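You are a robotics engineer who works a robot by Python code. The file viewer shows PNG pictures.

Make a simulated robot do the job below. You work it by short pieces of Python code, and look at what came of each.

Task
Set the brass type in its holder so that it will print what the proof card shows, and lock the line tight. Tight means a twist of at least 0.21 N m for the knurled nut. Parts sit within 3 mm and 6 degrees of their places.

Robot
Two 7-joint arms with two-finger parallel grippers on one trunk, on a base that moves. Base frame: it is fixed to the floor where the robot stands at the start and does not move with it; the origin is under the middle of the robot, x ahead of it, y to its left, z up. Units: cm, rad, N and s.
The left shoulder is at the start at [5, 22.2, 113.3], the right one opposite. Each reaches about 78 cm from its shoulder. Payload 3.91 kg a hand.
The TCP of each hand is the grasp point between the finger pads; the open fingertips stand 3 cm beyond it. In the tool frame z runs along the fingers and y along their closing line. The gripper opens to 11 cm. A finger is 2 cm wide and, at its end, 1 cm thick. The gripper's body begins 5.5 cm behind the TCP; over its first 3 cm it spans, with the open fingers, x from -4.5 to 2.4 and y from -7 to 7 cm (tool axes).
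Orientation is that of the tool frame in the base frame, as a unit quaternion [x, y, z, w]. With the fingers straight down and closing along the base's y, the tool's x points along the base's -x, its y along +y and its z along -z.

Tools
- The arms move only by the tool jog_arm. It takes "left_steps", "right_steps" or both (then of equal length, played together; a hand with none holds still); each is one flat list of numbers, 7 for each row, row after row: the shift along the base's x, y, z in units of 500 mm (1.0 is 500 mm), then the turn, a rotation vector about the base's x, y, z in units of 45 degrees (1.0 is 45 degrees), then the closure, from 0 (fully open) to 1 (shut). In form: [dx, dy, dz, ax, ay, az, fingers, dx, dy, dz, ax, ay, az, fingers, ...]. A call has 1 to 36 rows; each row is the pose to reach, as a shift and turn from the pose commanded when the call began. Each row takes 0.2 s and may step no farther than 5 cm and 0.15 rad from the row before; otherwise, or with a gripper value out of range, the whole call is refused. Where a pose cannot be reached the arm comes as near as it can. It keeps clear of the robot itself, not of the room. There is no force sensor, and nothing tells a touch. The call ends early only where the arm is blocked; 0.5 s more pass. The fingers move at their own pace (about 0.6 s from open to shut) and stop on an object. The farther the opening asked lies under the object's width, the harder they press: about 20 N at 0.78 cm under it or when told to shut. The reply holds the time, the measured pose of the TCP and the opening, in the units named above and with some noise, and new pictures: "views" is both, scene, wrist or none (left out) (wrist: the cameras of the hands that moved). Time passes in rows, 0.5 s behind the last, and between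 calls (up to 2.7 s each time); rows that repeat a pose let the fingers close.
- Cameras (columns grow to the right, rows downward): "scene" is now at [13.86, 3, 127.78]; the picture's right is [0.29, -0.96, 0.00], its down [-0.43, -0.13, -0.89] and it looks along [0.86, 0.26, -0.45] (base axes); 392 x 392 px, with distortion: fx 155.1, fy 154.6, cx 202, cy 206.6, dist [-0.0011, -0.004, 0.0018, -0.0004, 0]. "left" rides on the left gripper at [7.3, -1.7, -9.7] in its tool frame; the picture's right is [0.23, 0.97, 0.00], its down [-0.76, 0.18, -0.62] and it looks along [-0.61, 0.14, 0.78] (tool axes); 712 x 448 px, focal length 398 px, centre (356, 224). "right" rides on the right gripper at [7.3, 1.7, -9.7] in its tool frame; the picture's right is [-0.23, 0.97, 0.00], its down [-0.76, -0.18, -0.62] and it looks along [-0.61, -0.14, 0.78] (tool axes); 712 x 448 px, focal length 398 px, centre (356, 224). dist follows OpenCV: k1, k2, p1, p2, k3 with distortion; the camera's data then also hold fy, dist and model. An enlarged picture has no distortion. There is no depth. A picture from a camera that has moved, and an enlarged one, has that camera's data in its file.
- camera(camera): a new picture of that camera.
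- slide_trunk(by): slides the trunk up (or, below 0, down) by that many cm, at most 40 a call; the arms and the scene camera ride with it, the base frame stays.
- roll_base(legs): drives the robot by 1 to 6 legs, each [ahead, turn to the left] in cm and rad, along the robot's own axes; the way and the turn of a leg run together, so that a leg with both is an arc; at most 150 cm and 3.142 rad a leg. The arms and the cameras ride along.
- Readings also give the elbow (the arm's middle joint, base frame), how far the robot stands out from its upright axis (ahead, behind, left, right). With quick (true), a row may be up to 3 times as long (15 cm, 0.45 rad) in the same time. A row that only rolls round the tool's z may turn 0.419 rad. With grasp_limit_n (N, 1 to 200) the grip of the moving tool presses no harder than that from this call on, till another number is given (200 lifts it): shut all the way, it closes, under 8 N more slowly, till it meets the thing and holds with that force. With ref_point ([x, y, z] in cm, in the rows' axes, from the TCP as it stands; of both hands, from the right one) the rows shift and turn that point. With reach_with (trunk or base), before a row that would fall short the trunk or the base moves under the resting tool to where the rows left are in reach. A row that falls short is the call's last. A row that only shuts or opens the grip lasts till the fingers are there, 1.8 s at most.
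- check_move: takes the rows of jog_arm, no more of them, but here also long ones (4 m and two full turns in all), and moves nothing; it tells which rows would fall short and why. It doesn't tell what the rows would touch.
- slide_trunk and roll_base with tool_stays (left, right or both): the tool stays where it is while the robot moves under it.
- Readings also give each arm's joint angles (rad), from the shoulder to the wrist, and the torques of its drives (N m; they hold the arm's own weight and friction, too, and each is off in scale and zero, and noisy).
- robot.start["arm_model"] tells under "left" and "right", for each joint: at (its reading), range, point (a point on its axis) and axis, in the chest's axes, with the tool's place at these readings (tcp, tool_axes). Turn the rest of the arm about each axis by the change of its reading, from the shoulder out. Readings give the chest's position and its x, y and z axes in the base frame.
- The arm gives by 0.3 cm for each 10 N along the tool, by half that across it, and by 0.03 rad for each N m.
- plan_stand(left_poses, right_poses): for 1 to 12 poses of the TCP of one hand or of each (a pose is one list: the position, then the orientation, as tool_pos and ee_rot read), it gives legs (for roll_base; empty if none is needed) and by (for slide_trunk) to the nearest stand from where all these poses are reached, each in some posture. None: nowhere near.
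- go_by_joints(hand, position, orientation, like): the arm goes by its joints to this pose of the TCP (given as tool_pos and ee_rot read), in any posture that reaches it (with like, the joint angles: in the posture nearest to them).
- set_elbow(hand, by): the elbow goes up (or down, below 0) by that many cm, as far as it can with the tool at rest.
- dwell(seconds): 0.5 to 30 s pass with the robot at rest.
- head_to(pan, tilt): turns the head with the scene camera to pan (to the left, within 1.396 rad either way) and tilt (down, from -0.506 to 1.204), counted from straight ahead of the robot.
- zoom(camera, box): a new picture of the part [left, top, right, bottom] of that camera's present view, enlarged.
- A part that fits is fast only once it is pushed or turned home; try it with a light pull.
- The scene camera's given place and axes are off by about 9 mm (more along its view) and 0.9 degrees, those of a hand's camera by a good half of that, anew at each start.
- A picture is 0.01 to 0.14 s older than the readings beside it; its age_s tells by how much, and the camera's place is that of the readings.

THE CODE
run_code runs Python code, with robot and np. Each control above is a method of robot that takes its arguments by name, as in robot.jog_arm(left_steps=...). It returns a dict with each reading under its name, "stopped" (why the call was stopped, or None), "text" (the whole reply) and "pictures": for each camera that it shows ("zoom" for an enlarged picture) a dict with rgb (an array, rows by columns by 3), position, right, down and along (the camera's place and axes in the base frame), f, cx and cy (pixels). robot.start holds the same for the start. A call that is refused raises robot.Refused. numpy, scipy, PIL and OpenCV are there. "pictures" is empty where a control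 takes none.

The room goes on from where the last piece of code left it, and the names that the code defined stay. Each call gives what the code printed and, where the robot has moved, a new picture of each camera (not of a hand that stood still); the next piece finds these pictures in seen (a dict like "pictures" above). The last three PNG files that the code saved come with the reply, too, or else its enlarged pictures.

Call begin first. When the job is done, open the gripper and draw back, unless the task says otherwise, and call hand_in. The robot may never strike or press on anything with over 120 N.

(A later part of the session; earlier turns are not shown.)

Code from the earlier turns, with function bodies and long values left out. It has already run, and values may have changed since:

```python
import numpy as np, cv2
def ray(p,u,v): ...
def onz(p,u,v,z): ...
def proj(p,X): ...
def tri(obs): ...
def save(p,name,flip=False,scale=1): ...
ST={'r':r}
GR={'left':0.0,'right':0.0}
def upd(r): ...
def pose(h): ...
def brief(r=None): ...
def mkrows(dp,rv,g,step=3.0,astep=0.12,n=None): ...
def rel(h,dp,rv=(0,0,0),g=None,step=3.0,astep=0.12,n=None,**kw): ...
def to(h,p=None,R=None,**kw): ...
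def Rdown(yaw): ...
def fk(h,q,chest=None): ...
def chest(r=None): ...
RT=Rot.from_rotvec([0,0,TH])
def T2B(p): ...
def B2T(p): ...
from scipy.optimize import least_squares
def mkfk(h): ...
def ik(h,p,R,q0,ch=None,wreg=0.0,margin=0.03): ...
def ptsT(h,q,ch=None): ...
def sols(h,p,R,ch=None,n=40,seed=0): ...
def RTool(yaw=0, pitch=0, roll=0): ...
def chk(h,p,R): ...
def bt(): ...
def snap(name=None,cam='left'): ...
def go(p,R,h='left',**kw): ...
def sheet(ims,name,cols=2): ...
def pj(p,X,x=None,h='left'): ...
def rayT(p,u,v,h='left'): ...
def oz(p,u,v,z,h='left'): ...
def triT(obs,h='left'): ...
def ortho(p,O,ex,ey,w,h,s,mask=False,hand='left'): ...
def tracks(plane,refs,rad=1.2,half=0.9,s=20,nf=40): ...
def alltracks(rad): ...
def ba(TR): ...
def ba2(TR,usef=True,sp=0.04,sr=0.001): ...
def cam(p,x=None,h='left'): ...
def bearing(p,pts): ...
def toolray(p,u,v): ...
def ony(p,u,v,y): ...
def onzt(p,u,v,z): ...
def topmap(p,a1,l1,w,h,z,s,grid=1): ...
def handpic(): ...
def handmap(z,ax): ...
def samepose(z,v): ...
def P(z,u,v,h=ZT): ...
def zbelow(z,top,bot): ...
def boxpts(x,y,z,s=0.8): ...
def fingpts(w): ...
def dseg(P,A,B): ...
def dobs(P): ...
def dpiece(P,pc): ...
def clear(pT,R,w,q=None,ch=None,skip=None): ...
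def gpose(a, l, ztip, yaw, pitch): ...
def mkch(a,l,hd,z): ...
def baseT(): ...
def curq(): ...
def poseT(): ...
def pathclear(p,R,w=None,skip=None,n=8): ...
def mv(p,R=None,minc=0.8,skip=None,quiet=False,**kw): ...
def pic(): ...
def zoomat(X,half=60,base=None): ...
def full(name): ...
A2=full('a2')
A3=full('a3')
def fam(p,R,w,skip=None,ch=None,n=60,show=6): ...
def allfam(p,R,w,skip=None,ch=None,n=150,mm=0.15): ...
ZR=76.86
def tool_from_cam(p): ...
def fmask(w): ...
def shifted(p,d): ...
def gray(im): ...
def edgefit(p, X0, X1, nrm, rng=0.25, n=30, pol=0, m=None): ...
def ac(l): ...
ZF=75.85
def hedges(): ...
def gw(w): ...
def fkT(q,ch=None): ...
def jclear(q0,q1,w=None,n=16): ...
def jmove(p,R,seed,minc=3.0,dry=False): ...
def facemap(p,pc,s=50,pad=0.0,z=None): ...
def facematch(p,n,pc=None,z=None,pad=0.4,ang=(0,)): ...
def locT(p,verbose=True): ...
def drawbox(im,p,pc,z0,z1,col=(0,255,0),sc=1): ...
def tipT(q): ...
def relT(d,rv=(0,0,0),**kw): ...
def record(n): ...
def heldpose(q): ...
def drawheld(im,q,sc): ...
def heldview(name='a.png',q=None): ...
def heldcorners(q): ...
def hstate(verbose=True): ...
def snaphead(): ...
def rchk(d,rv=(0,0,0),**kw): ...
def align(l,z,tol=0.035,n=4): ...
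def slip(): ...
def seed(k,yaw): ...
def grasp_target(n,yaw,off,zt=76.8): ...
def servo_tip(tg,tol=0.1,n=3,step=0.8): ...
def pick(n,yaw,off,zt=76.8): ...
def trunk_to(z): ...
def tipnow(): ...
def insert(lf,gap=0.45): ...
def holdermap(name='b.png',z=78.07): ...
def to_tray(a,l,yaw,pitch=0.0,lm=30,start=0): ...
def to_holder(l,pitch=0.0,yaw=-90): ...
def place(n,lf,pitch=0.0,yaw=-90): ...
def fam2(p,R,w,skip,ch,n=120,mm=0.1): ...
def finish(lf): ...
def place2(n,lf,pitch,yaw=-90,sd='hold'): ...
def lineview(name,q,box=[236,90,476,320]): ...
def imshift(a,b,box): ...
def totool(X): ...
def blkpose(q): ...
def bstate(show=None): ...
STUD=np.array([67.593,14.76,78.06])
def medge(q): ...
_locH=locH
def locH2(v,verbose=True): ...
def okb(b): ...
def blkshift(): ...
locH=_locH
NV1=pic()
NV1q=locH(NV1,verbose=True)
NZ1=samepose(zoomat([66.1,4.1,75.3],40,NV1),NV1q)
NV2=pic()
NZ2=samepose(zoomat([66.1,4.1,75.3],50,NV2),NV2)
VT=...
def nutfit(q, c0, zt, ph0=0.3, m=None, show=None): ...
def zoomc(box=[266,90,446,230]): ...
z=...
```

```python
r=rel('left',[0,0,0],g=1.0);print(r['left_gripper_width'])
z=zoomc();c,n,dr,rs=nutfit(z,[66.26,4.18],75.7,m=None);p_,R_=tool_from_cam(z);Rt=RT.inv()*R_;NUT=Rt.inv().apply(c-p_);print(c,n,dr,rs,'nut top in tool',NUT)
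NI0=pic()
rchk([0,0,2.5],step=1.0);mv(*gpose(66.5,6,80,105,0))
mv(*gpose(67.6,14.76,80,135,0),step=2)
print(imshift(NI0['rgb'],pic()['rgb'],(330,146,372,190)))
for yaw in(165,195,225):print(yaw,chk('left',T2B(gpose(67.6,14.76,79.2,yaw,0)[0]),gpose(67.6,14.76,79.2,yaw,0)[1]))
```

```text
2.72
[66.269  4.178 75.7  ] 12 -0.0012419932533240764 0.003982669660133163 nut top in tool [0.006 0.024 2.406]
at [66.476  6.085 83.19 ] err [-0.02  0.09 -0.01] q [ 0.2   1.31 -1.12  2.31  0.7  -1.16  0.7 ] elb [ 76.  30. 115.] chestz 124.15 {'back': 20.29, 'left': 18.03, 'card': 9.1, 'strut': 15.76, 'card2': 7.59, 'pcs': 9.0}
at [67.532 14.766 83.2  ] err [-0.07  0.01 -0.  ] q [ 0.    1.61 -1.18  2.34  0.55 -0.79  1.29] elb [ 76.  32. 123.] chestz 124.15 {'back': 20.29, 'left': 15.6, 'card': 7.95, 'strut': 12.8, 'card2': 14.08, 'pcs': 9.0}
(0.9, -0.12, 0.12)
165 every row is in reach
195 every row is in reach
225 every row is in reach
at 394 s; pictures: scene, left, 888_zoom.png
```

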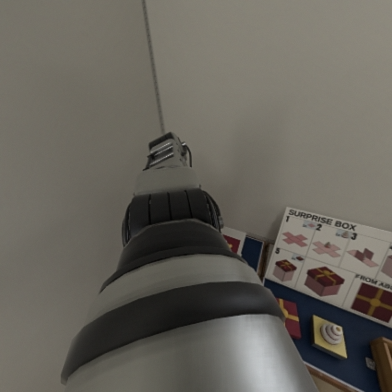

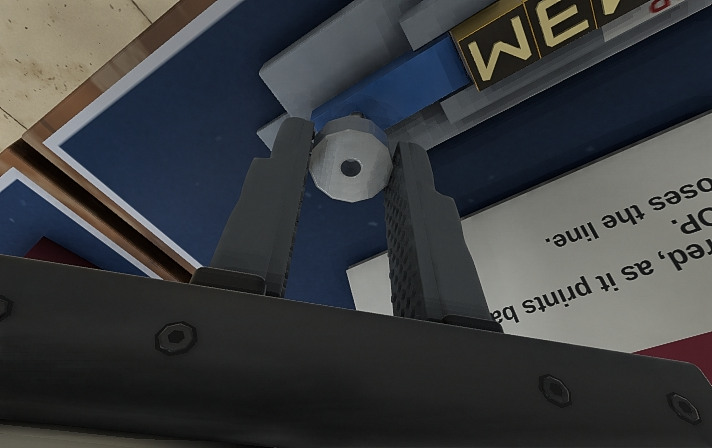

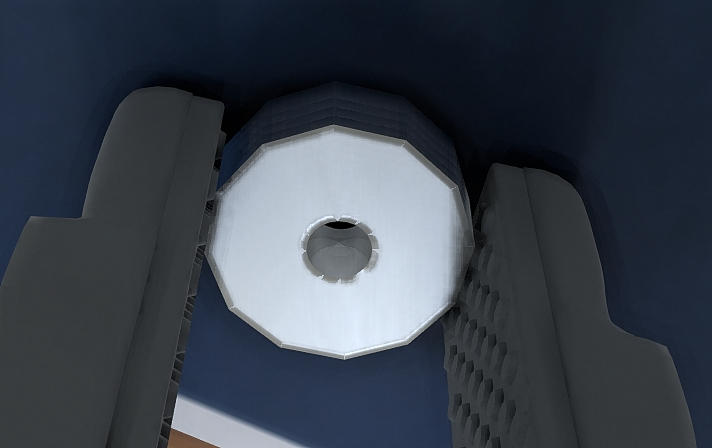

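```python
def yawnow():
    x=(RT.inv()*poseT()[1]).apply([1,0,0]);y=np.degrees(np.arctan2(x[1],x[0]));ref=90+np.degrees(curq()[6]-0.5)
    return y+360*np.round((ref-y)/360)
def nstate(verbose=False):
    v=pic();q=locH(v,verbose=verbose);p,R=tool_from_cam(q);Rt=RT.inv()*R;b=p+Rt.apply(NUT+[0,0,1]);zx=Rt.apply([0,0,1])
    print('yaw',round(yawnow()),'nut bottom rel stud',(b-STUD).round(3),'axis',zx[:2].round(3),'q',curq().round(2),'tq',ST['r']['left_joint torques'],'w',ST['r']['left_gripper_width'])
    return q,b,zx
def turn(deg,dz=0.0,astep=0.15,d=(0,0),**kw):
    rv=[0,0,np.radians(deg)];rows=mkrows(T2B([d[0],d[1],dz]),rv,GR['left'],astep=astep)
    t=robot.check_move(left_steps=rows)['text']
    if 'every row' not in t: raise RuntimeError(t)
    r=upd(robot.jog_arm(left_steps=rows,**kw))
    if r['stopped']:print('STOPPED',r['stopped'])
    return r
turn(45);q,b,zx=nstate(True)
rchk(STUD+[0,0,0.6]-b,step=0.6);q,b,zx=nstate(True)
for d in(30,-60,-60,-60,-60,-50):
    turn(d);q,b,zx=nstate(True)
```

```text
loc [ 0.199 -0.035 -0.494] n 27 res 0.019
yaw 180 nut bottom rel stud [ 0.202 -0.111  1.353] axis [ 0.002 -0.005] q [ 0.01  1.61 -1.2   2.34  0.54 -0.8   2.09] tq [1.01, 8.47, 2.42, 2.7, -0.21, 0.03, -0.03] w 2.72
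loc [ 0.141 -0.063 -0.596] n 28 res 0.026
yaw 180 nut bottom rel stud [-0.057  0.056  0.531] axis [ 0.003 -0.006] q [ 0.    1.58 -1.21  2.32  0.52 -0.8   2.1 ] tq [0.57, 8.96, 2.33, 3.08, -0.17, 0.05, 0.06] w 2.72
loc [ 0.208  0.207 -0.258] n 22 res 0.008
yaw 210 nut bottom rel stud [-0.08   0.205  0.755] axis [ 0.003 -0.003] q [ 0.    1.58 -1.2   2.32  0.52 -0.8   2.62] tq [0.71, 8.47, 2.41, 2.95, -0.17, 0.03, 0.05] w 2.72
loc [-0.005 -0.104 -0.022] n 17 res 0.031
yaw 150 nut bottom rel stud [-0.301  0.04   0.887] axis [-0.001 -0.005] q [-0.02  1.58 -1.18  2.31  0.53 -0.8   1.56] tq [0.76, 9.41, 2.56, 2.8, -0.03, 0.09, 0.02] w 2.72
loc [-0.195 -0.072  0.008] n 8 res 0.004
yaw 90 nut bottom rel stud [-0.292 -0.066  1.03 ] axis [-0.006 -0.004] q [-0.04  1.58 -1.16  2.31  0.54 -0.79  0.51] tq [0.43, 9.17, 2.53, 2.75, -0.08, 0.03, 0.0] w 2.72
loc [-0.08  -0.039 -0.096] n 10 res 0.013
yaw 30 nut bottom rel stud [-0.357 -0.027  0.82 ] axis [-0.008 -0.002] q [-0.05  1.58 -1.14  2.31  0.55 -0.8  -0.54] tq [0.39, 8.56, 2.41, 2.77, -0.23, -0.01, 0.01] w 2.72
loc [ 0.083 -0.057 -0.025] n 28 res 0.019
yaw -30 nut bottom rel stud [-0.215  0.016  0.97 ] axis [-0.     0.005] q [-0.07  1.58 -1.12  2.31  0.54 -0.82 -1.58] tq [0.45, 8.57, 2.4, 3.39, -0.24, -0.11, 0.01] w 2.72
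loc [0.094 0.141 0.047] n 11 res 0.012
yaw -80 nut bottom rel stud [-0.191  0.025  1.011] axis [0.006 0.006] q [-0.08  1.58 -1.11  2.32  0.53 -0.82 -2.45] tq [0.78, 8.45, 2.45, 3.0, -0.18, -0.03, 0.0] w 2.72
at 406 s; pictures: scene, left
```

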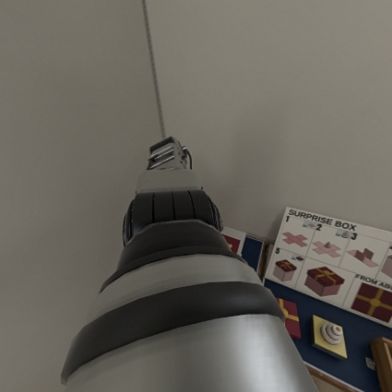

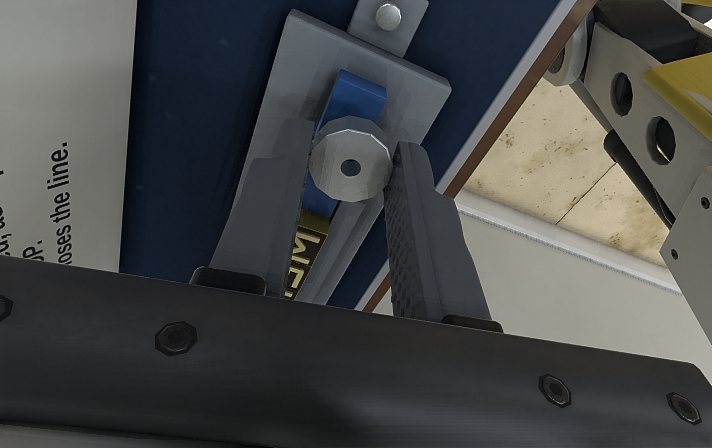

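```python
turn(170)
def nshow(q,name='a.png',box=[226,0,496,260]):
    z=samepose(robot.zoom(camera='left',box=box)['pictures']['zoom'],q);im=cv2.resize(z['rgb'],None,fx=2,fy=2,interpolation=cv2.INTER_CUBIC)
    def pl(X,col,cl=True):cv2.polylines(im,[(pj(z,np.array(X))*2*8-4).astype(np.int32)],cl,col,1,cv2.LINE_AA,3)
    th=np.linspace(0,6.28,24);circ=np.c_[np.cos(th),np.sin(th),0*th];p,R=tool_from_cam(q);Rt=RT.inv()*R
    pl(p+Rt.apply(NUT+circ*0.345),(0,255,0));pl(STUD+circ*0.2,(255,0,0))
    pl([[ac(12.2)+i*3.42,l,ZF] for i,l in((-1,22),(-1,12.2),(1,12.2),(1,22))],(255,255,0),False)
    for s in(1,-1):pl([[ac(18)+s*o,l,ZR] for o,l in((2.23,22),(2.23,18.01),(1.15,18.01),(1.15,22))],(255,255,0),False)
    save(im,name)
locH=locH2
for i in range(6):
    q,b,zx=nstate(True);d=STUD+[0,0,0.25]-b
    if np.abs(d[:2]).max()<0.04 and abs(d[2])<0.12:break
    rchk(d*(1 if i==0 else 0.7),step=0.4)
nshow(q)
```

```text
loc [0.004 0.    0.052] n 7 res 0.006
Traceback (most recent call last):
  File "code101", line 13, in <module>
    q,b,zx=nstate(True);d=STUD+[0,0,0.25]-b
           ~~~~~~^^^^^^
  File "code100", line 6, in nstate
    v=pic();q=locH(v,verbose=verbose);p,R=tool_from_cam(q);Rt=RT.inv()*R;b=p+Rt.apply(NUT+[0,0,1]);zx=Rt.apply([0,0,1])
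              ~~~~^^^^^^^^^^^^^^^^^^^
  File "code92", line 8, in locH2
    q=_locH(v,verbose=verbose);d=ME-medge(q)
                                    ~~~~~^^^
  File "code92", line 4, in medge
    e=edgefit(q,[67.1,19.62,78.07],[68.1,19.62,78.07],[0,1,0],rng=0.25,pol=1);return 19.62+e[0]
                                                                                           ~^^^
TypeError: 'NoneType' object is not subscriptable
at 410 s; pictures: scene, left
```

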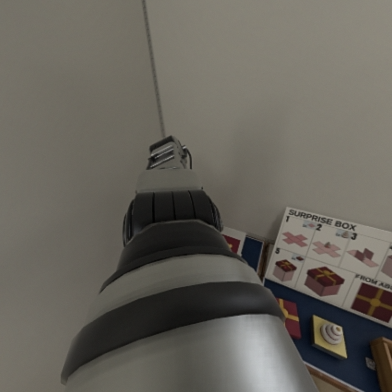

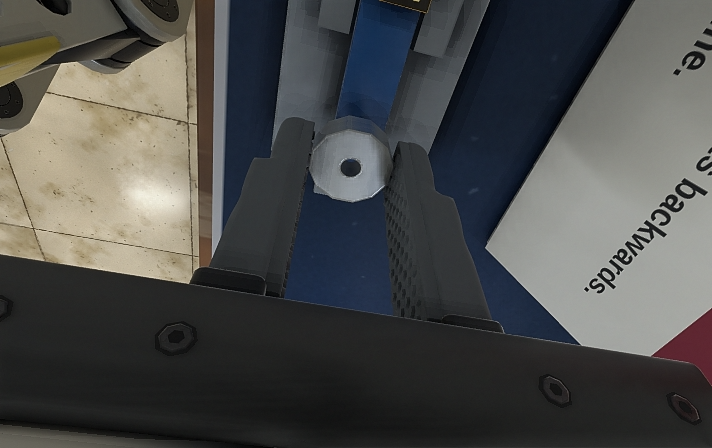

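```python
def locH3(v,verbose=True):
    q=_locH(v,verbose=False)
    es=[edgefit(q,[ac(18)+s*1.4,18.01,ZR],[ac(18)+s*2.05,18.01,ZR],[0,1,0],rng=0.25,pol=1) for s in(1,-1)];es=[e[0] for e in es if e]
    if verbose:print('rail ends',np.round(es,3))
    return shifted(q,[0,-np.mean(es),0])
locH=locH3
for i in range(6):
    q,b,zx=nstate(True);d=STUD+[0,0,0.25]-b
    if np.abs(d[:2]).max()<0.04 and abs(d[2])<0.12:break
    rchk(d*(1 if i==0 else 0.7),step=0.4)
nshow(q)
```

```text
rail ends [-0.116 -0.102]
yaw 90 nut bottom rel stud [-0.269  0.019  1.038] axis [-0.003 -0.006] q [-0.09  1.58 -1.11  2.31  0.53 -0.8   0.52] tq [0.95, 9.37, 2.28, 2.78, -0.04, 0.09, 0.05] w 2.72
rail ends [-0.026 -0.013]
yaw 90 nut bottom rel stud [0.025 0.027 0.221] axis [-0.005 -0.005] q [-0.09  1.56 -1.11  2.28  0.54 -0.79  0.5 ] tq [0.89, 8.83, 2.41, 3.02, -0.21, 0.03, 0.05] w 2.72
at 411 s; pictures: scene, left, a.png
```

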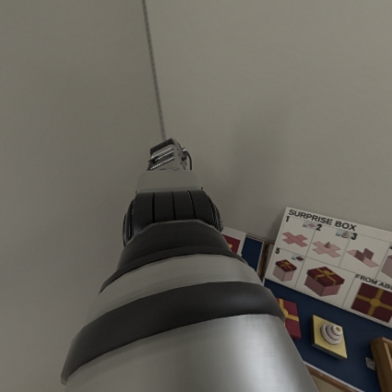

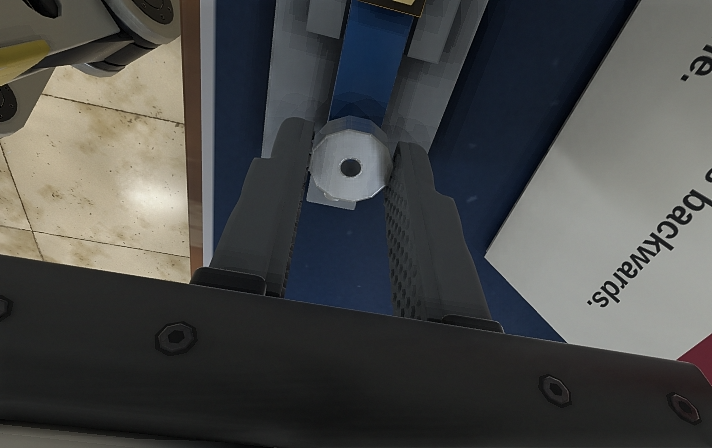

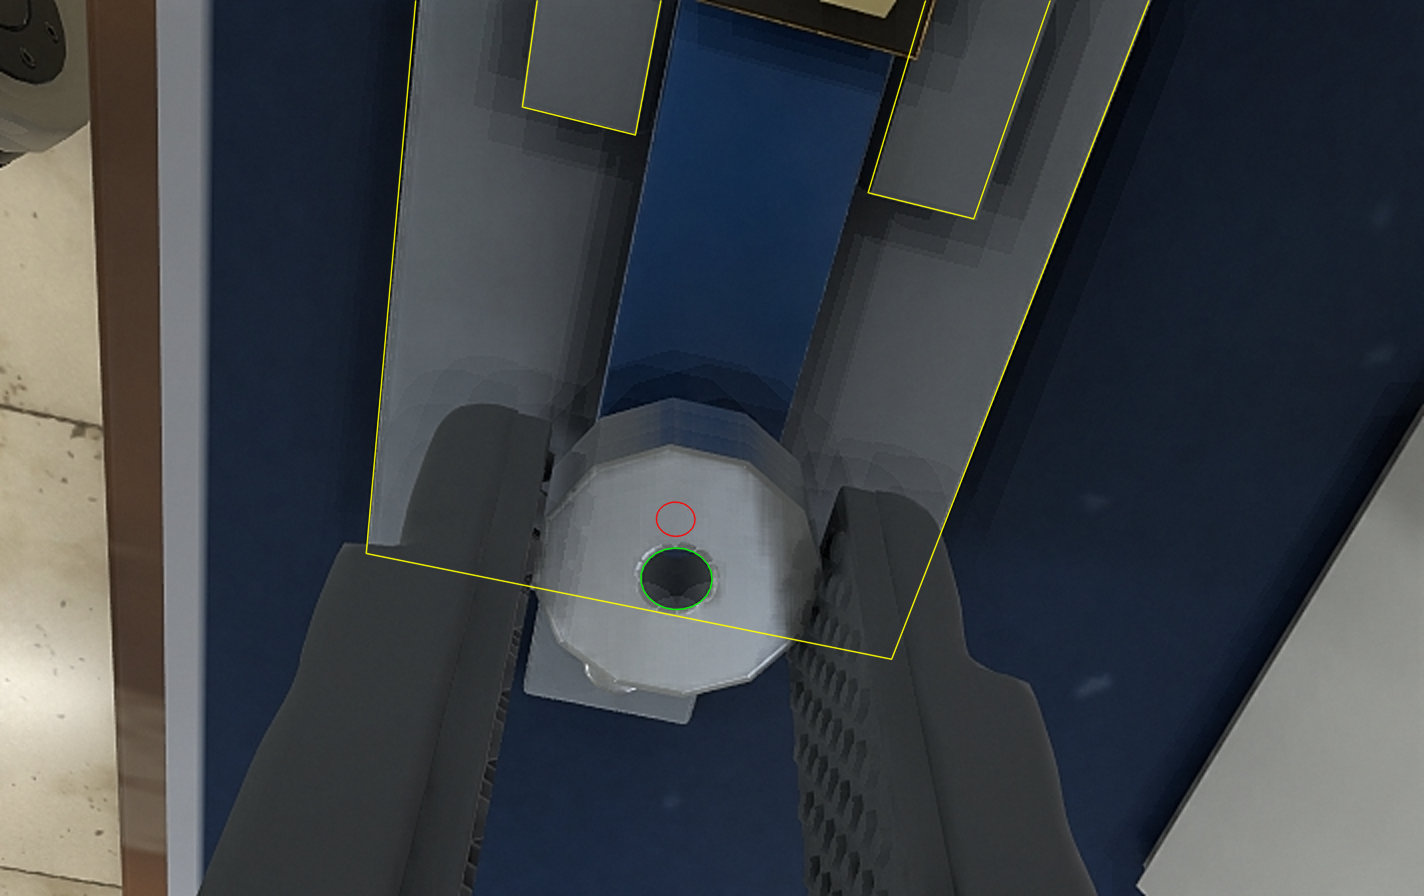

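```python
def nutshift(): return imshift(NI0['rgb'],pic()['rgb'],(338,155,364,180))
for i in range(4):
    rchk([0,0,-0.15],step=0.15);q,b,zx=nstate();print('   reading z',poseT()[0].round(2),nutshift())
nshow(q)
```

```text
yaw 90 nut bottom rel stud [0.027 0.011 0.109] axis [-0.002 -0.006] q [-0.09  1.56 -1.11  2.28  0.54 -0.79  0.5 ] tq [0.52, 8.66, 2.33, 2.96, -0.18, -0.02, 0.02] w 2.72
   reading z [67.76 14.74 81.51] (0.96, 0.05, 0.03)
yaw 90 nut bottom rel stud [0.04  0.037 0.012] axis [-0.004 -0.004] q [-0.09  1.55 -1.11  2.27  0.54 -0.79  0.5 ] tq [0.45, 8.66, 2.41, 2.9, -0.17, 0.01, 0.01] w 2.72
   reading z [67.63 14.83 81.37] (0.96, 0.05, 0.04)
yaw 90 nut bottom rel stud [ 0.05   0.481 -0.119] axis [-0.003 -0.003] q [-0.09  1.55 -1.11  2.27  0.53 -0.79  0.49] tq [0.45, 8.64, 2.35, 2.89, -0.17, 0.03, 0.01] w 2.72
   reading z [67.66 14.83 81.37] (0.97, 0.05, 0.03)
yaw 90 nut bottom rel stud [-0.045  0.001 -0.341] axis [-0.004 -0.005] q [-0.09  1.54 -1.11  2.26  0.53 -0.79  0.5 ] tq [0.43, 8.6, 2.25, 2.85, -0.18, 0.02, 0.01] w 2.72
   reading z [67.55 14.7  81.09] (0.97, 0.05, 0.03)
at 413 s; pictures: scene, left, a.png
```

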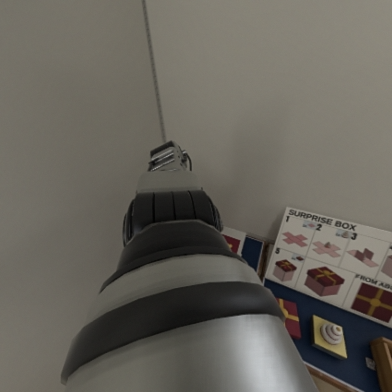

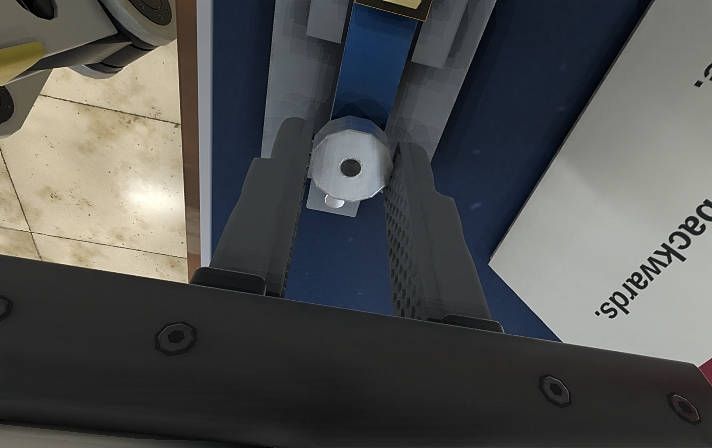

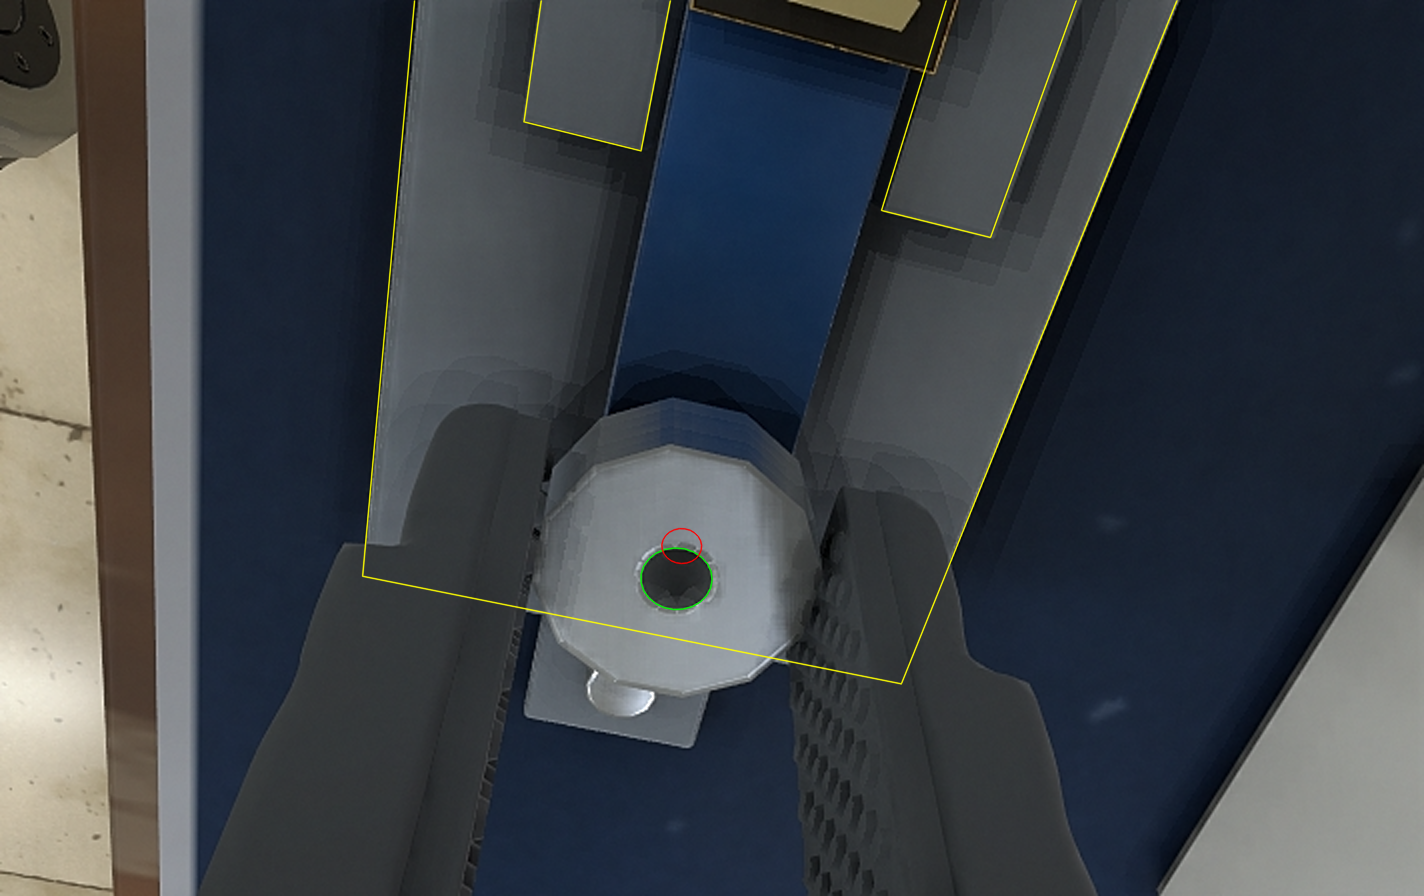

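```python
zprev=b[2]
for i in range(4):
    rchk([0.01,0,-0.12],step=0.15);q,b,zx=nstate();print('   reading z',poseT()[0].round(2),nutshift())
    if ST['r']['left_joint torques'][1]<7.9 or abs(nutshift()[2])>0.6:break
nshow(q)
```

```text
yaw 90 nut bottom rel stud [ 0.006  0.013 -0.462] axis [-0.004 -0.006] q [-0.09  1.54 -1.11  2.26  0.53 -0.79  0.49] tq [0.39, 8.96, 2.28, 2.72, -0.22, -0.04, 0.03] w 2.72
   reading z [67.63 14.76 80.95] (0.96, 0.02, 0.17)
yaw 90 nut bottom rel stud [ 0.     0.009 -0.605] axis [-0.005 -0.006] q [-0.09  1.53 -1.11  2.26  0.53 -0.79  0.49] tq [0.68, 9.26, 2.32, 3.13, -0.19, -0.33, 0.05] w 2.73
   reading z [67.6  14.66 80.89] (0.93, -0.05, -0.05)
yaw 90 nut bottom rel stud [ 0.001  0.007 -0.611] axis [-0.005 -0.006] q [-0.09  1.53 -1.11  2.26  0.53 -0.79  0.49] tq [0.97, 8.47, 2.33, 2.76, -0.08, -0.16, 0.0] w 2.72
   reading z [67.6  14.66 80.89] (0.93, -0.09, -0.06)
yaw 90 nut bottom rel stud [ 0.001  0.007 -0.611] axis [-0.004 -0.005] q [-0.09  1.53 -1.11  2.25  0.53 -0.79  0.49] tq [0.44, 7.28, 1.92, 1.93, -0.04, 0.22, -0.03] w 2.72
   reading z [67.59 14.67 80.89] (0.93, -0.07, -0.06)
at 415 s; pictures: scene, a.png
```

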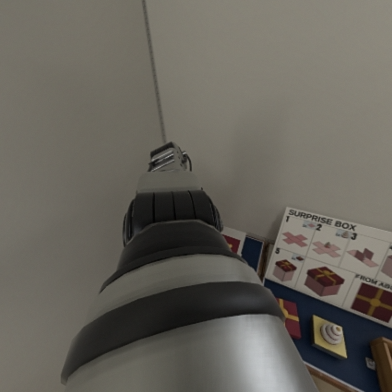

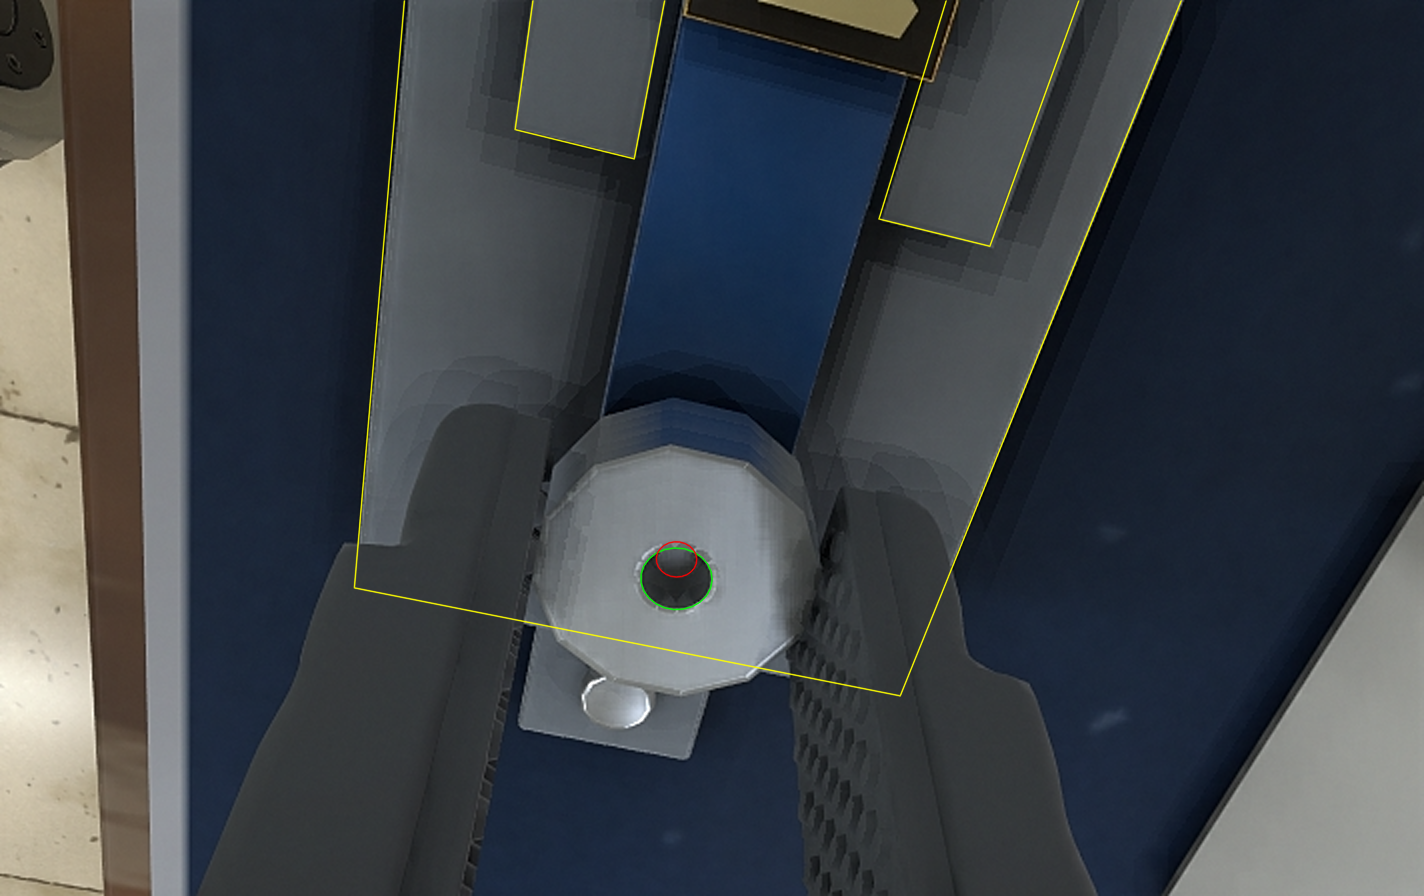

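```python
def tq(n=1):
    out=[ST['r']['left_joint torques']]
    for i in range(n-1): out.append(upd(robot.dwell(seconds=0.5))['left_joint torques'])
    return np.mean(out,0)
def st(): print('yaw',round(yawnow(),1),'p',poseT()[0].round(2),'q7',curq()[6],'tq',ST['r']['left_joint torques'],'w',ST['r']['left_gripper_width'],nutshift())
for i in range(3):
    turn(-60,astep=0.12);st()
locH=_locH
q,b,zx=nstate(True);nshow(q,box=[226,30,496,290])
```

```text
yaw 30.1 p [67.58 14.67 80.87] q7 -0.559 tq [1.2, 8.41, 2.1, 1.58, -0.33, -0.12, -0.02] w 2.72 (0.9, -0.04, 0.01)
yaw -30.2 p [67.56 14.68 80.85] q7 -1.607 tq [0.88, 8.31, 1.81, 2.51, -0.19, 0.23, -0.03] w 2.72 (0.89, 0.04, -0.0)
yaw -89.9 p [67.67 14.77 80.76] q7 -2.639 tq [0.82, 8.07, 1.78, 2.52, -0.17, 0.21, -0.03] w 2.72 (0.88, 0.04, -0.09)
loc [-0.027  0.024  0.098] n 9 res 0.015
yaw -90 nut bottom rel stud [ 0.007  0.048 -0.654] axis [0.003 0.007] q [-0.01  1.52 -1.18  2.26  0.52 -0.82 -2.64] tq [0.82, 8.07, 1.78, 2.52, -0.17, 0.21, -0.03] w 2.72
at 421 s; pictures: scene, left, a.png
```

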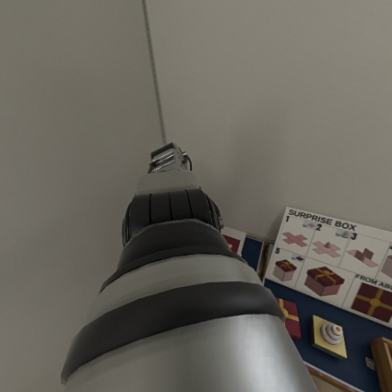

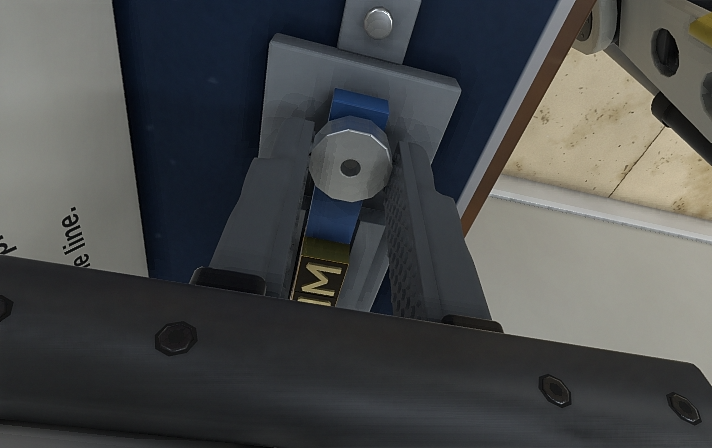

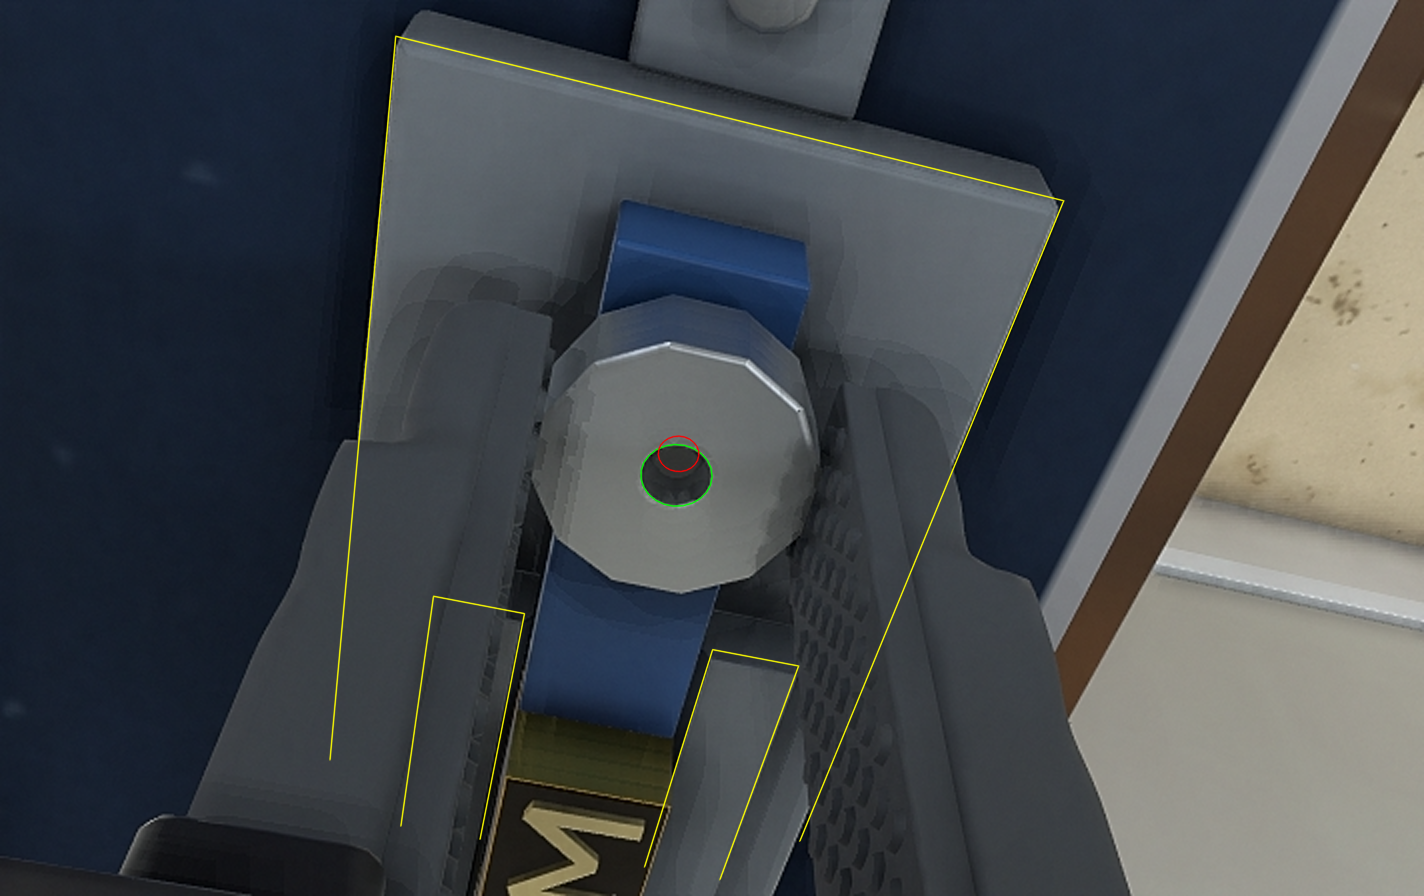

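```python
P0=pic();rchk([0,0,0.35],step=0.15);P1=pic()
print('background shift',imshift(P0['rgb'],P1['rgb'],(262,25,300,60)),imshift(P0['rgb'],P1['rgb'],(298,255,345,298)));st()
rchk([0,0,-0.18],step=0.15);st()
```

```text
background shift (1.0, -0.1, -0.01) (0.98, 0.21, -0.06)
yaw -89.9 p [67.67 14.77 80.77] q7 -2.642 tq [2.64, 10.14, 3.84, 4.33, -0.44, 0.05, 0.06] w 2.72 (0.88, 0.05, -0.08)
yaw -89.9 p [67.67 14.77 80.76] q7 -2.641 tq [1.42, 8.31, 3.16, 2.74, -0.45, 0.22, 0.01] w 2.72 (0.88, 0.07, -0.07)
at 422 s; pictures: scene
```

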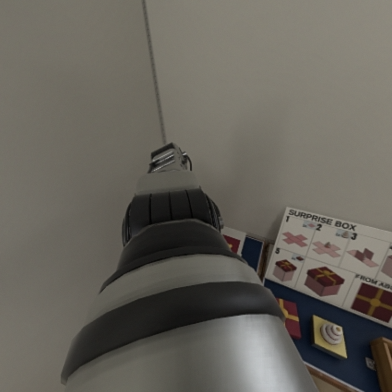

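```python
TOT=180.0
def nutoff():
    # nut centre relative to where it sat when held (tool x,y), from the picture
    z=zoomc();p_,R_=tool_from_cam(z);Rt=RT.inv()*R_;c0=p_+Rt.apply(NUT);yw=yawnow()
    c,n,dr,rs=nutfit(z,c0[:2],c0[2],ph0=(yw-15)%30);return Rt.inv().apply(c-c0)[:2],n,dr
def regrip(back=300):
    rel('left',[0,0,0],g=gw(3.8));turn(back,astep=0.3)
    s=nutshift();r=rel('left',[0,0,0],g=1.0);print('regrip: open offset',s,'closed',nutshift(),'w',r['left_gripper_width'],'tq',r['left_joint torques'],'yaw',round(yawnow(),1))
def stroke(total=300,seg=60,pitch=0.1,lim=0.12):
    global TOT
    for i in range(int(round(total/seg))):
        r=turn(-seg,dz=-pitch*seg/360,astep=0.15);TOT+=seg;t7=r['left_joint torques'][6]
        print('  yaw',round(yawnow(),1),'tq7',t7,'tq',r['left_joint torques'][:4],'w',r['left_gripper_width'],'z',poseT()[0][2].round(2))
        if abs(t7)>lim or r['left_gripper_width']>2.77: print('resistance');return True
    return False
for k in range(2):
    regrip()
    if stroke():break
    q,b,zx=nstate(True);print('turned',TOT,nutshift())
nshow(q,box=[226,30,496,290])
```

```text
regrip: open offset (0.88, 0.32, 0.02) closed (0.88, -0.14, 0.89) w 2.64 tq [1.26, 8.18, 2.44, 2.59, -0.17, 0.09, -0.02] yaw 210.1
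  yaw 149.8 tq7 0.0 tq [1.17, 8.56, 2.01, 2.76] w 2.54 z 80.67
  yaw 89.8 tq7 -0.03 tq [1.09, 8.3, 1.98, 2.6] w 2.54 z 80.66
  yaw 29.8 tq7 -0.03 tq [1.14, 8.49, 1.88, 2.68] w 2.54 z 80.64
  yaw -30.4 tq7 -0.02 tq [1.29, 9.38, 2.2, 1.85] w 2.54 z 80.62
  yaw -90.4 tq7 -0.05 tq [1.36, 9.27, 2.2, 1.57] w 2.54 z 80.55
loc [ 0.065  0.243 -0.001] n 9 res 0.008
yaw -90 nut bottom rel stud [ 0.006  0.313 -0.807] axis [0.002 0.005] q [-0.05  1.52 -1.15  2.25  0.53 -0.81 -2.65] tq [1.36, 9.27, 2.2, 1.57, -0.3, -0.27, -0.05] w 2.54
turned 480.0 (0.79, 0.08, 1.45)
regrip: open offset (0.8, 1.33, -0.59) closed (0.81, 0.24, -0.71) w 2.68 tq [1.04, 9.03, 2.7, 3.2, -0.21, 0.17, 0.0] yaw 210.1
  yaw 149.9 tq7 -0.01 tq [1.25, 8.58, 2.32, 2.98] w 2.68 z 80.63
  yaw 89.8 tq7 -0.03 tq [1.2, 8.93, 2.22, 2.84] w 2.68 z 80.8
  yaw 29.9 tq7 -0.02 tq [1.74, 9.61, 2.74, 1.96] w 2.68 z 80.78
  yaw -30.4 tq7 -0.03 tq [2.45, 10.29, 3.66, 1.71] w 2.68 z 80.76
  yaw -89.9 tq7 -0.02 tq [2.32, 8.57, 3.22, 2.15] w 2.67 z 80.59
loc [-0.051  0.111  0.09 ] n 9 res 0.014
yaw -90 nut bottom rel stud [ 0.008  0.059 -0.817] axis [-0.     0.008] q [-0.09  1.52 -1.11  2.25  0.54 -0.82 -2.66] tq [2.32, 8.57, 3.22, 2.15, -0.53, 0.01, -0.02] w 2.67
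turned 780.0 (0.69, 0.05, -0.35)
at 451 s; pictures: scene, a.png
```

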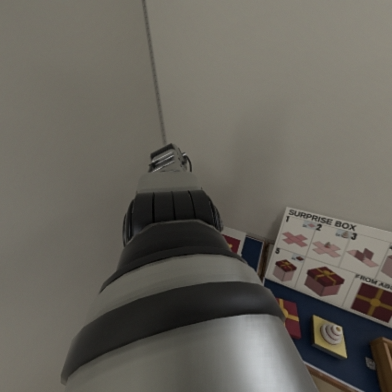

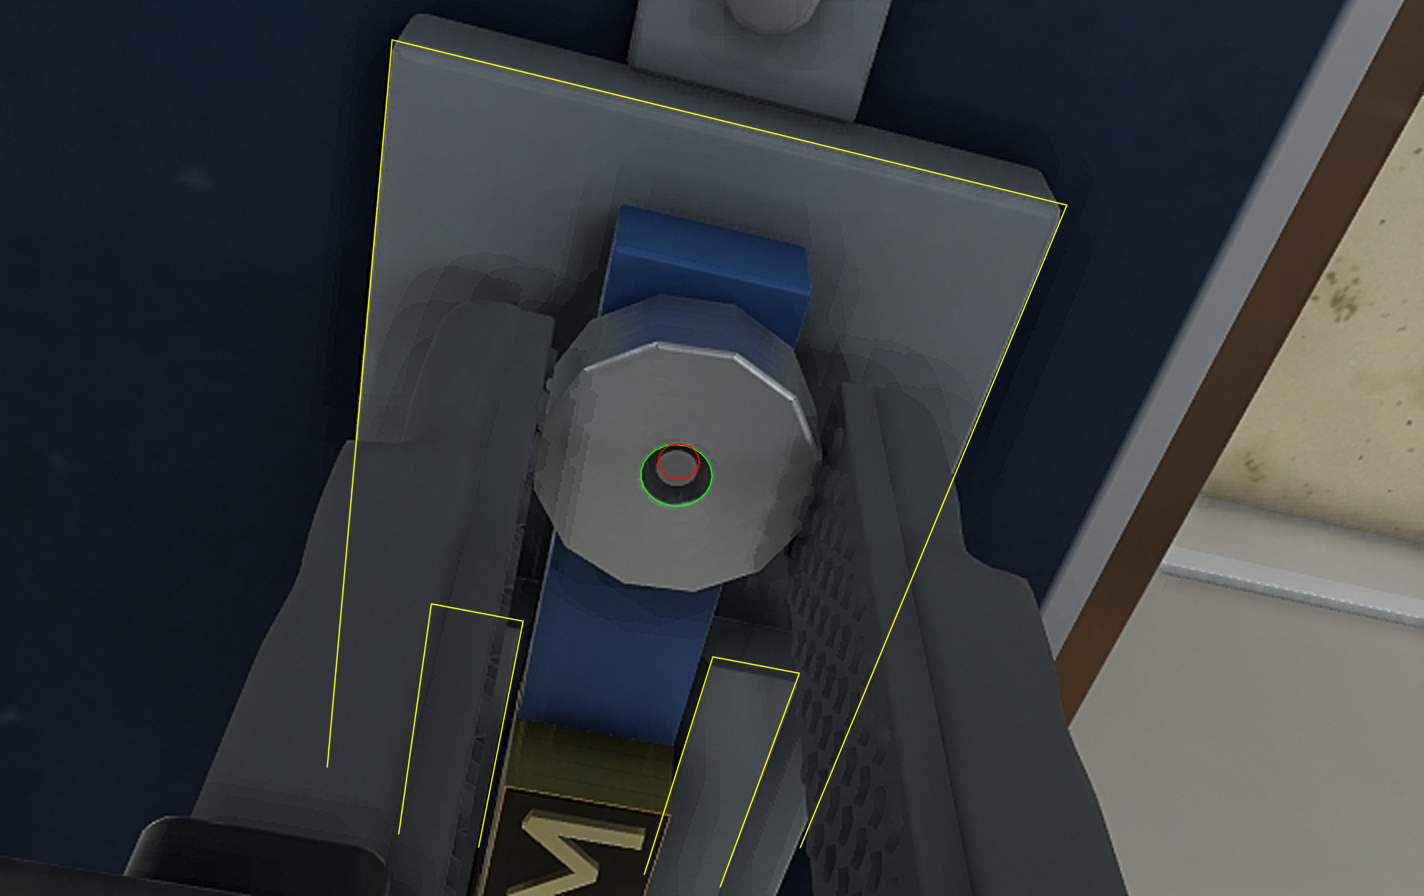

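```python
def holezoom(): return samepose(robot.zoom(camera='left',box=[291,112,411,212])['pictures']['zoom'],pic())
HZ=[holezoom()['rgb']]
for k in range(2):
    regrip()
    hit=stroke(seg=50,pitch=0.11)
    HZ.append(holezoom()['rgb'])
    if hit:break
    q,b,zx=nstate(True);print('turned',TOT,nutshift())
sheet([h[:,120:600] for h in HZ],'a.png',3)
```

```text
regrip: open offset (0.71, 0.47, -0.94) closed (0.67, 0.26, 0.45) w 2.68 tq [0.89, 9.04, 2.49, 3.32, -0.3, 0.14, 0.04] yaw 210.2
  yaw 159.9 tq7 -0.03 tq [1.13, 8.91, 2.09, 2.97] w 2.68 z 80.52
  yaw 109.7 tq7 -0.02 tq [1.25, 9.06, 2.13, 2.69] w 2.68 z 80.59
  yaw 60.0 tq7 -0.03 tq [1.67, 10.36, 2.58, 1.86] w 2.68 z 80.58
  yaw 9.9 tq7 -0.04 tq [1.62, 10.44, 2.5, 1.8] w 2.68 z 80.44
  yaw -40.5 tq7 0.0 tq [2.36, 10.06, 3.55, 1.74] w 2.7 z 80.43
  yaw -90.2 tq7 -0.02 tq [1.72, 9.14, 3.5, 3.05] w 2.7 z 80.42
loc [-0.1    0.284 -0.164] n 8 res 0.01
yaw -90 nut bottom rel stud [ 0.013  0.352 -0.98 ] axis [0.002 0.005] q [-0.1   1.52 -1.1   2.24  0.52 -0.81 -2.66] tq [1.72, 9.14, 3.5, 3.05, -0.63, 0.35, -0.02] w 2.7
turned 1080.0 (0.62, 0.11, 0.76)
regrip: open offset (0.56, 1.19, 0.47) closed (0.57, 0.17, 0.43) w 2.52 tq [1.31, 8.58, 2.63, 3.15, -0.29, 0.1, 0.02] yaw 210.1
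  yaw 159.9 tq7 0.01 tq [1.11, 8.99, 2.19, 2.99] w 2.52 z 80.42
  yaw 110.1 tq7 -0.03 tq [1.19, 9.1, 2.19, 2.74] w 2.52 z 80.4
  yaw 60.1 tq7 -0.01 tq [1.72, 9.84, 2.66, 1.85] w 2.52 z 80.44
  yaw 9.5 tq7 -0.01 tq [1.82, 10.17, 2.77, 1.83] w 2.52 z 80.43
  yaw -40.2 tq7 -0.01 tq [1.73, 8.95, 2.6, 2.7] w 2.52 z 80.41
  yaw -90.4 tq7 0.0 tq [2.11, 8.97, 3.16, 2.6] w 2.52 z 80.36
loc [-0.017  0.079  0.008] n 7 res 0.009
yaw -90 nut bottom rel stud [ 0.018  0.089 -1.112] axis [0.001 0.008] q [-0.12  1.51 -1.08  2.24  0.53 -0.82 -2.66] tq [2.11, 8.97, 3.16, 2.6, -0.6, 0.18, 0.0] w 2.52
turned 1380.0 (0.59, 0.22, 0.42)
at 479 s; pictures: scene, a.png
```

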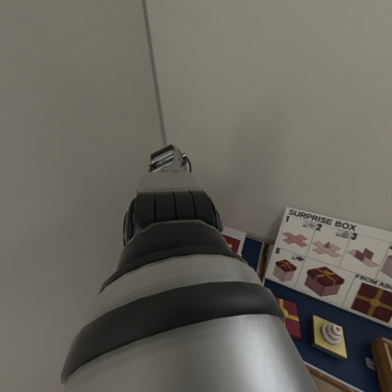

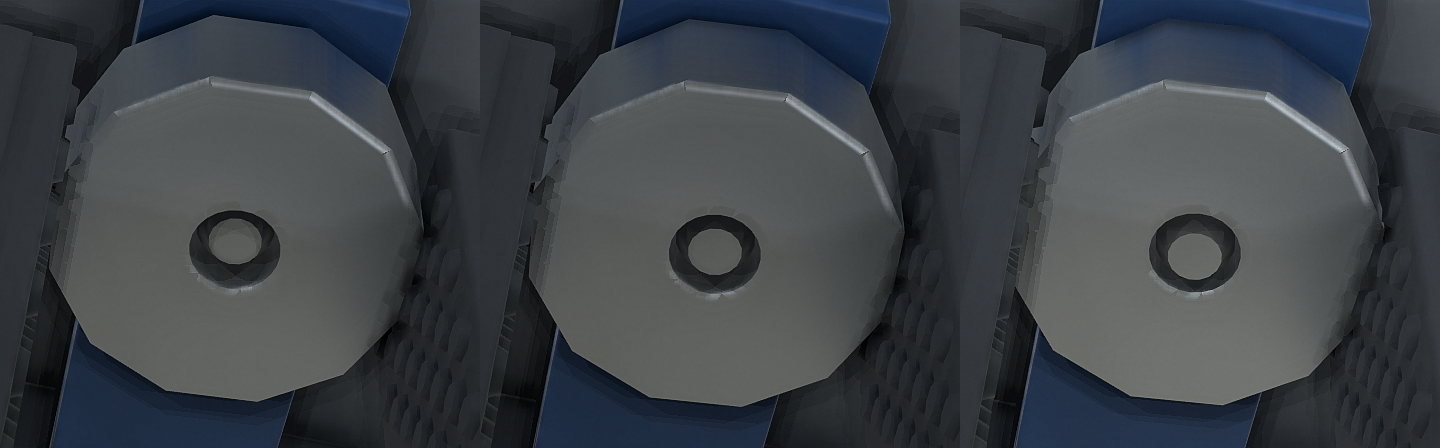

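```python
HZ=[]
for k in range(2):
    regrip()
    hit=stroke(seg=20,pitch=0.09,lim=0.11)
    HZ.append(holezoom()['rgb'])
    if hit:break
    q,b,zx=nstate(True);print('turned',TOT,nutshift())
sheet([h[:,120:600] for h in HZ],'a.png',2)
```

```text
regrip: open offset (0.59, -0.08, 0.66) closed (0.56, 0.35, 0.4) w 2.67 tq [1.02, 8.42, 2.47, 3.23, -0.03, 0.1, -0.02] yaw 210.1
  yaw 189.7 tq7 -0.03 tq [1.11, 8.72, 2.26, 3.09] w 2.67 z 80.38
  yaw 169.6 tq7 -0.02 tq [0.89, 7.56, 1.76, 4.08] w 2.67 z 80.37
  yaw 150.1 tq7 -0.09 tq [0.69, 8.94, 2.24, 3.42] w 2.67 z 80.37
  yaw 130.1 tq7 -0.18 tq [1.07, 9.07, 2.04, 2.81] w 2.67 z 80.31
resistance
at 488 s; pictures: scene, left, a.png
```

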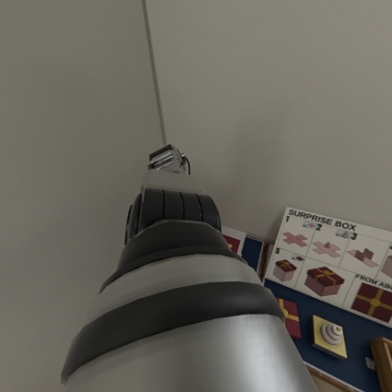

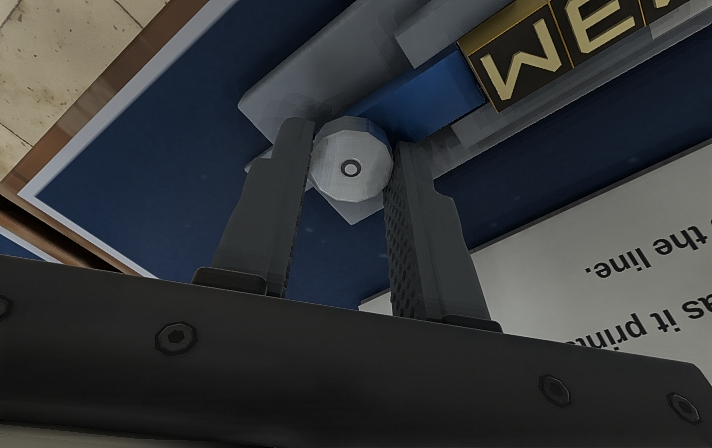

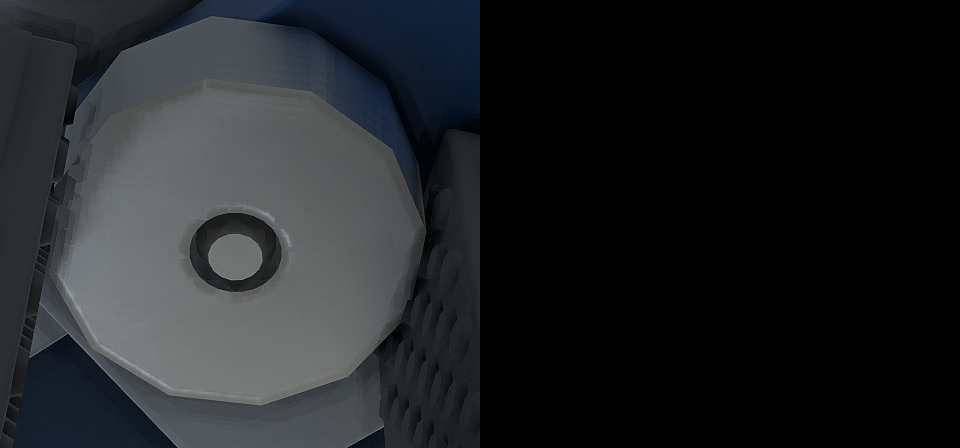

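```python
H0=holezoom()['rgb'];HZ=[H0]
print('now',tq(4)[6].round(3))
for i in range(8):
    r=turn(-10,astep=0.06);TOT+=10;t7=tq(4)[6];h=holezoom()['rgb']
    print('yaw',round(yawnow(),1),'tq7',t7.round(3),'w',ST['r']['left_gripper_width'],'vertex shift',imshift(H0,h,(300,62,350,100)),imshift(H0,h,(355,385,405,425)))
    if t7<-0.36:break
HZ.append(h);sheet([h[:,120:600] for h in HZ],'a.png',2)
```

```text
now -0.078
yaw 120.1 tq7 -0.13 w 2.65 vertex shift (0.96, -1.86, -0.01) (0.97, 2.07, 0.22)
yaw 110.2 tq7 -0.115 w 2.7 vertex shift (0.93, -15.0, 6.34) (0.93, 15.0, 0.68)
yaw 100.0 tq7 -0.015 w 2.72 vertex shift (0.89, 2.02, 4.29) (0.91, -15.0, 0.94)
yaw 89.8 tq7 0.055 w 2.57 vertex shift (0.92, 12.39, -2.67) (0.91, -7.96, -0.33)
yaw 80.0 tq7 -0.138 w 2.56 vertex shift (0.88, -6.42, 8.79) (0.87, 10.93, 3.07)
yaw 70.1 tq7 -0.167 w 2.56 vertex shift (0.83, -5.26, -4.16) (0.55, -15.0, -3.85)
yaw 59.9 tq7 -0.185 w 2.56 vertex shift (0.83, -6.08, -3.91) (0.96, 1.53, 5.57)
yaw 50.3 tq7 -0.228 w 2.56 vertex shift (0.84, -8.0, -3.19) (0.96, 3.49, 5.09)
at 509 s; pictures: scene, left, a.png
```

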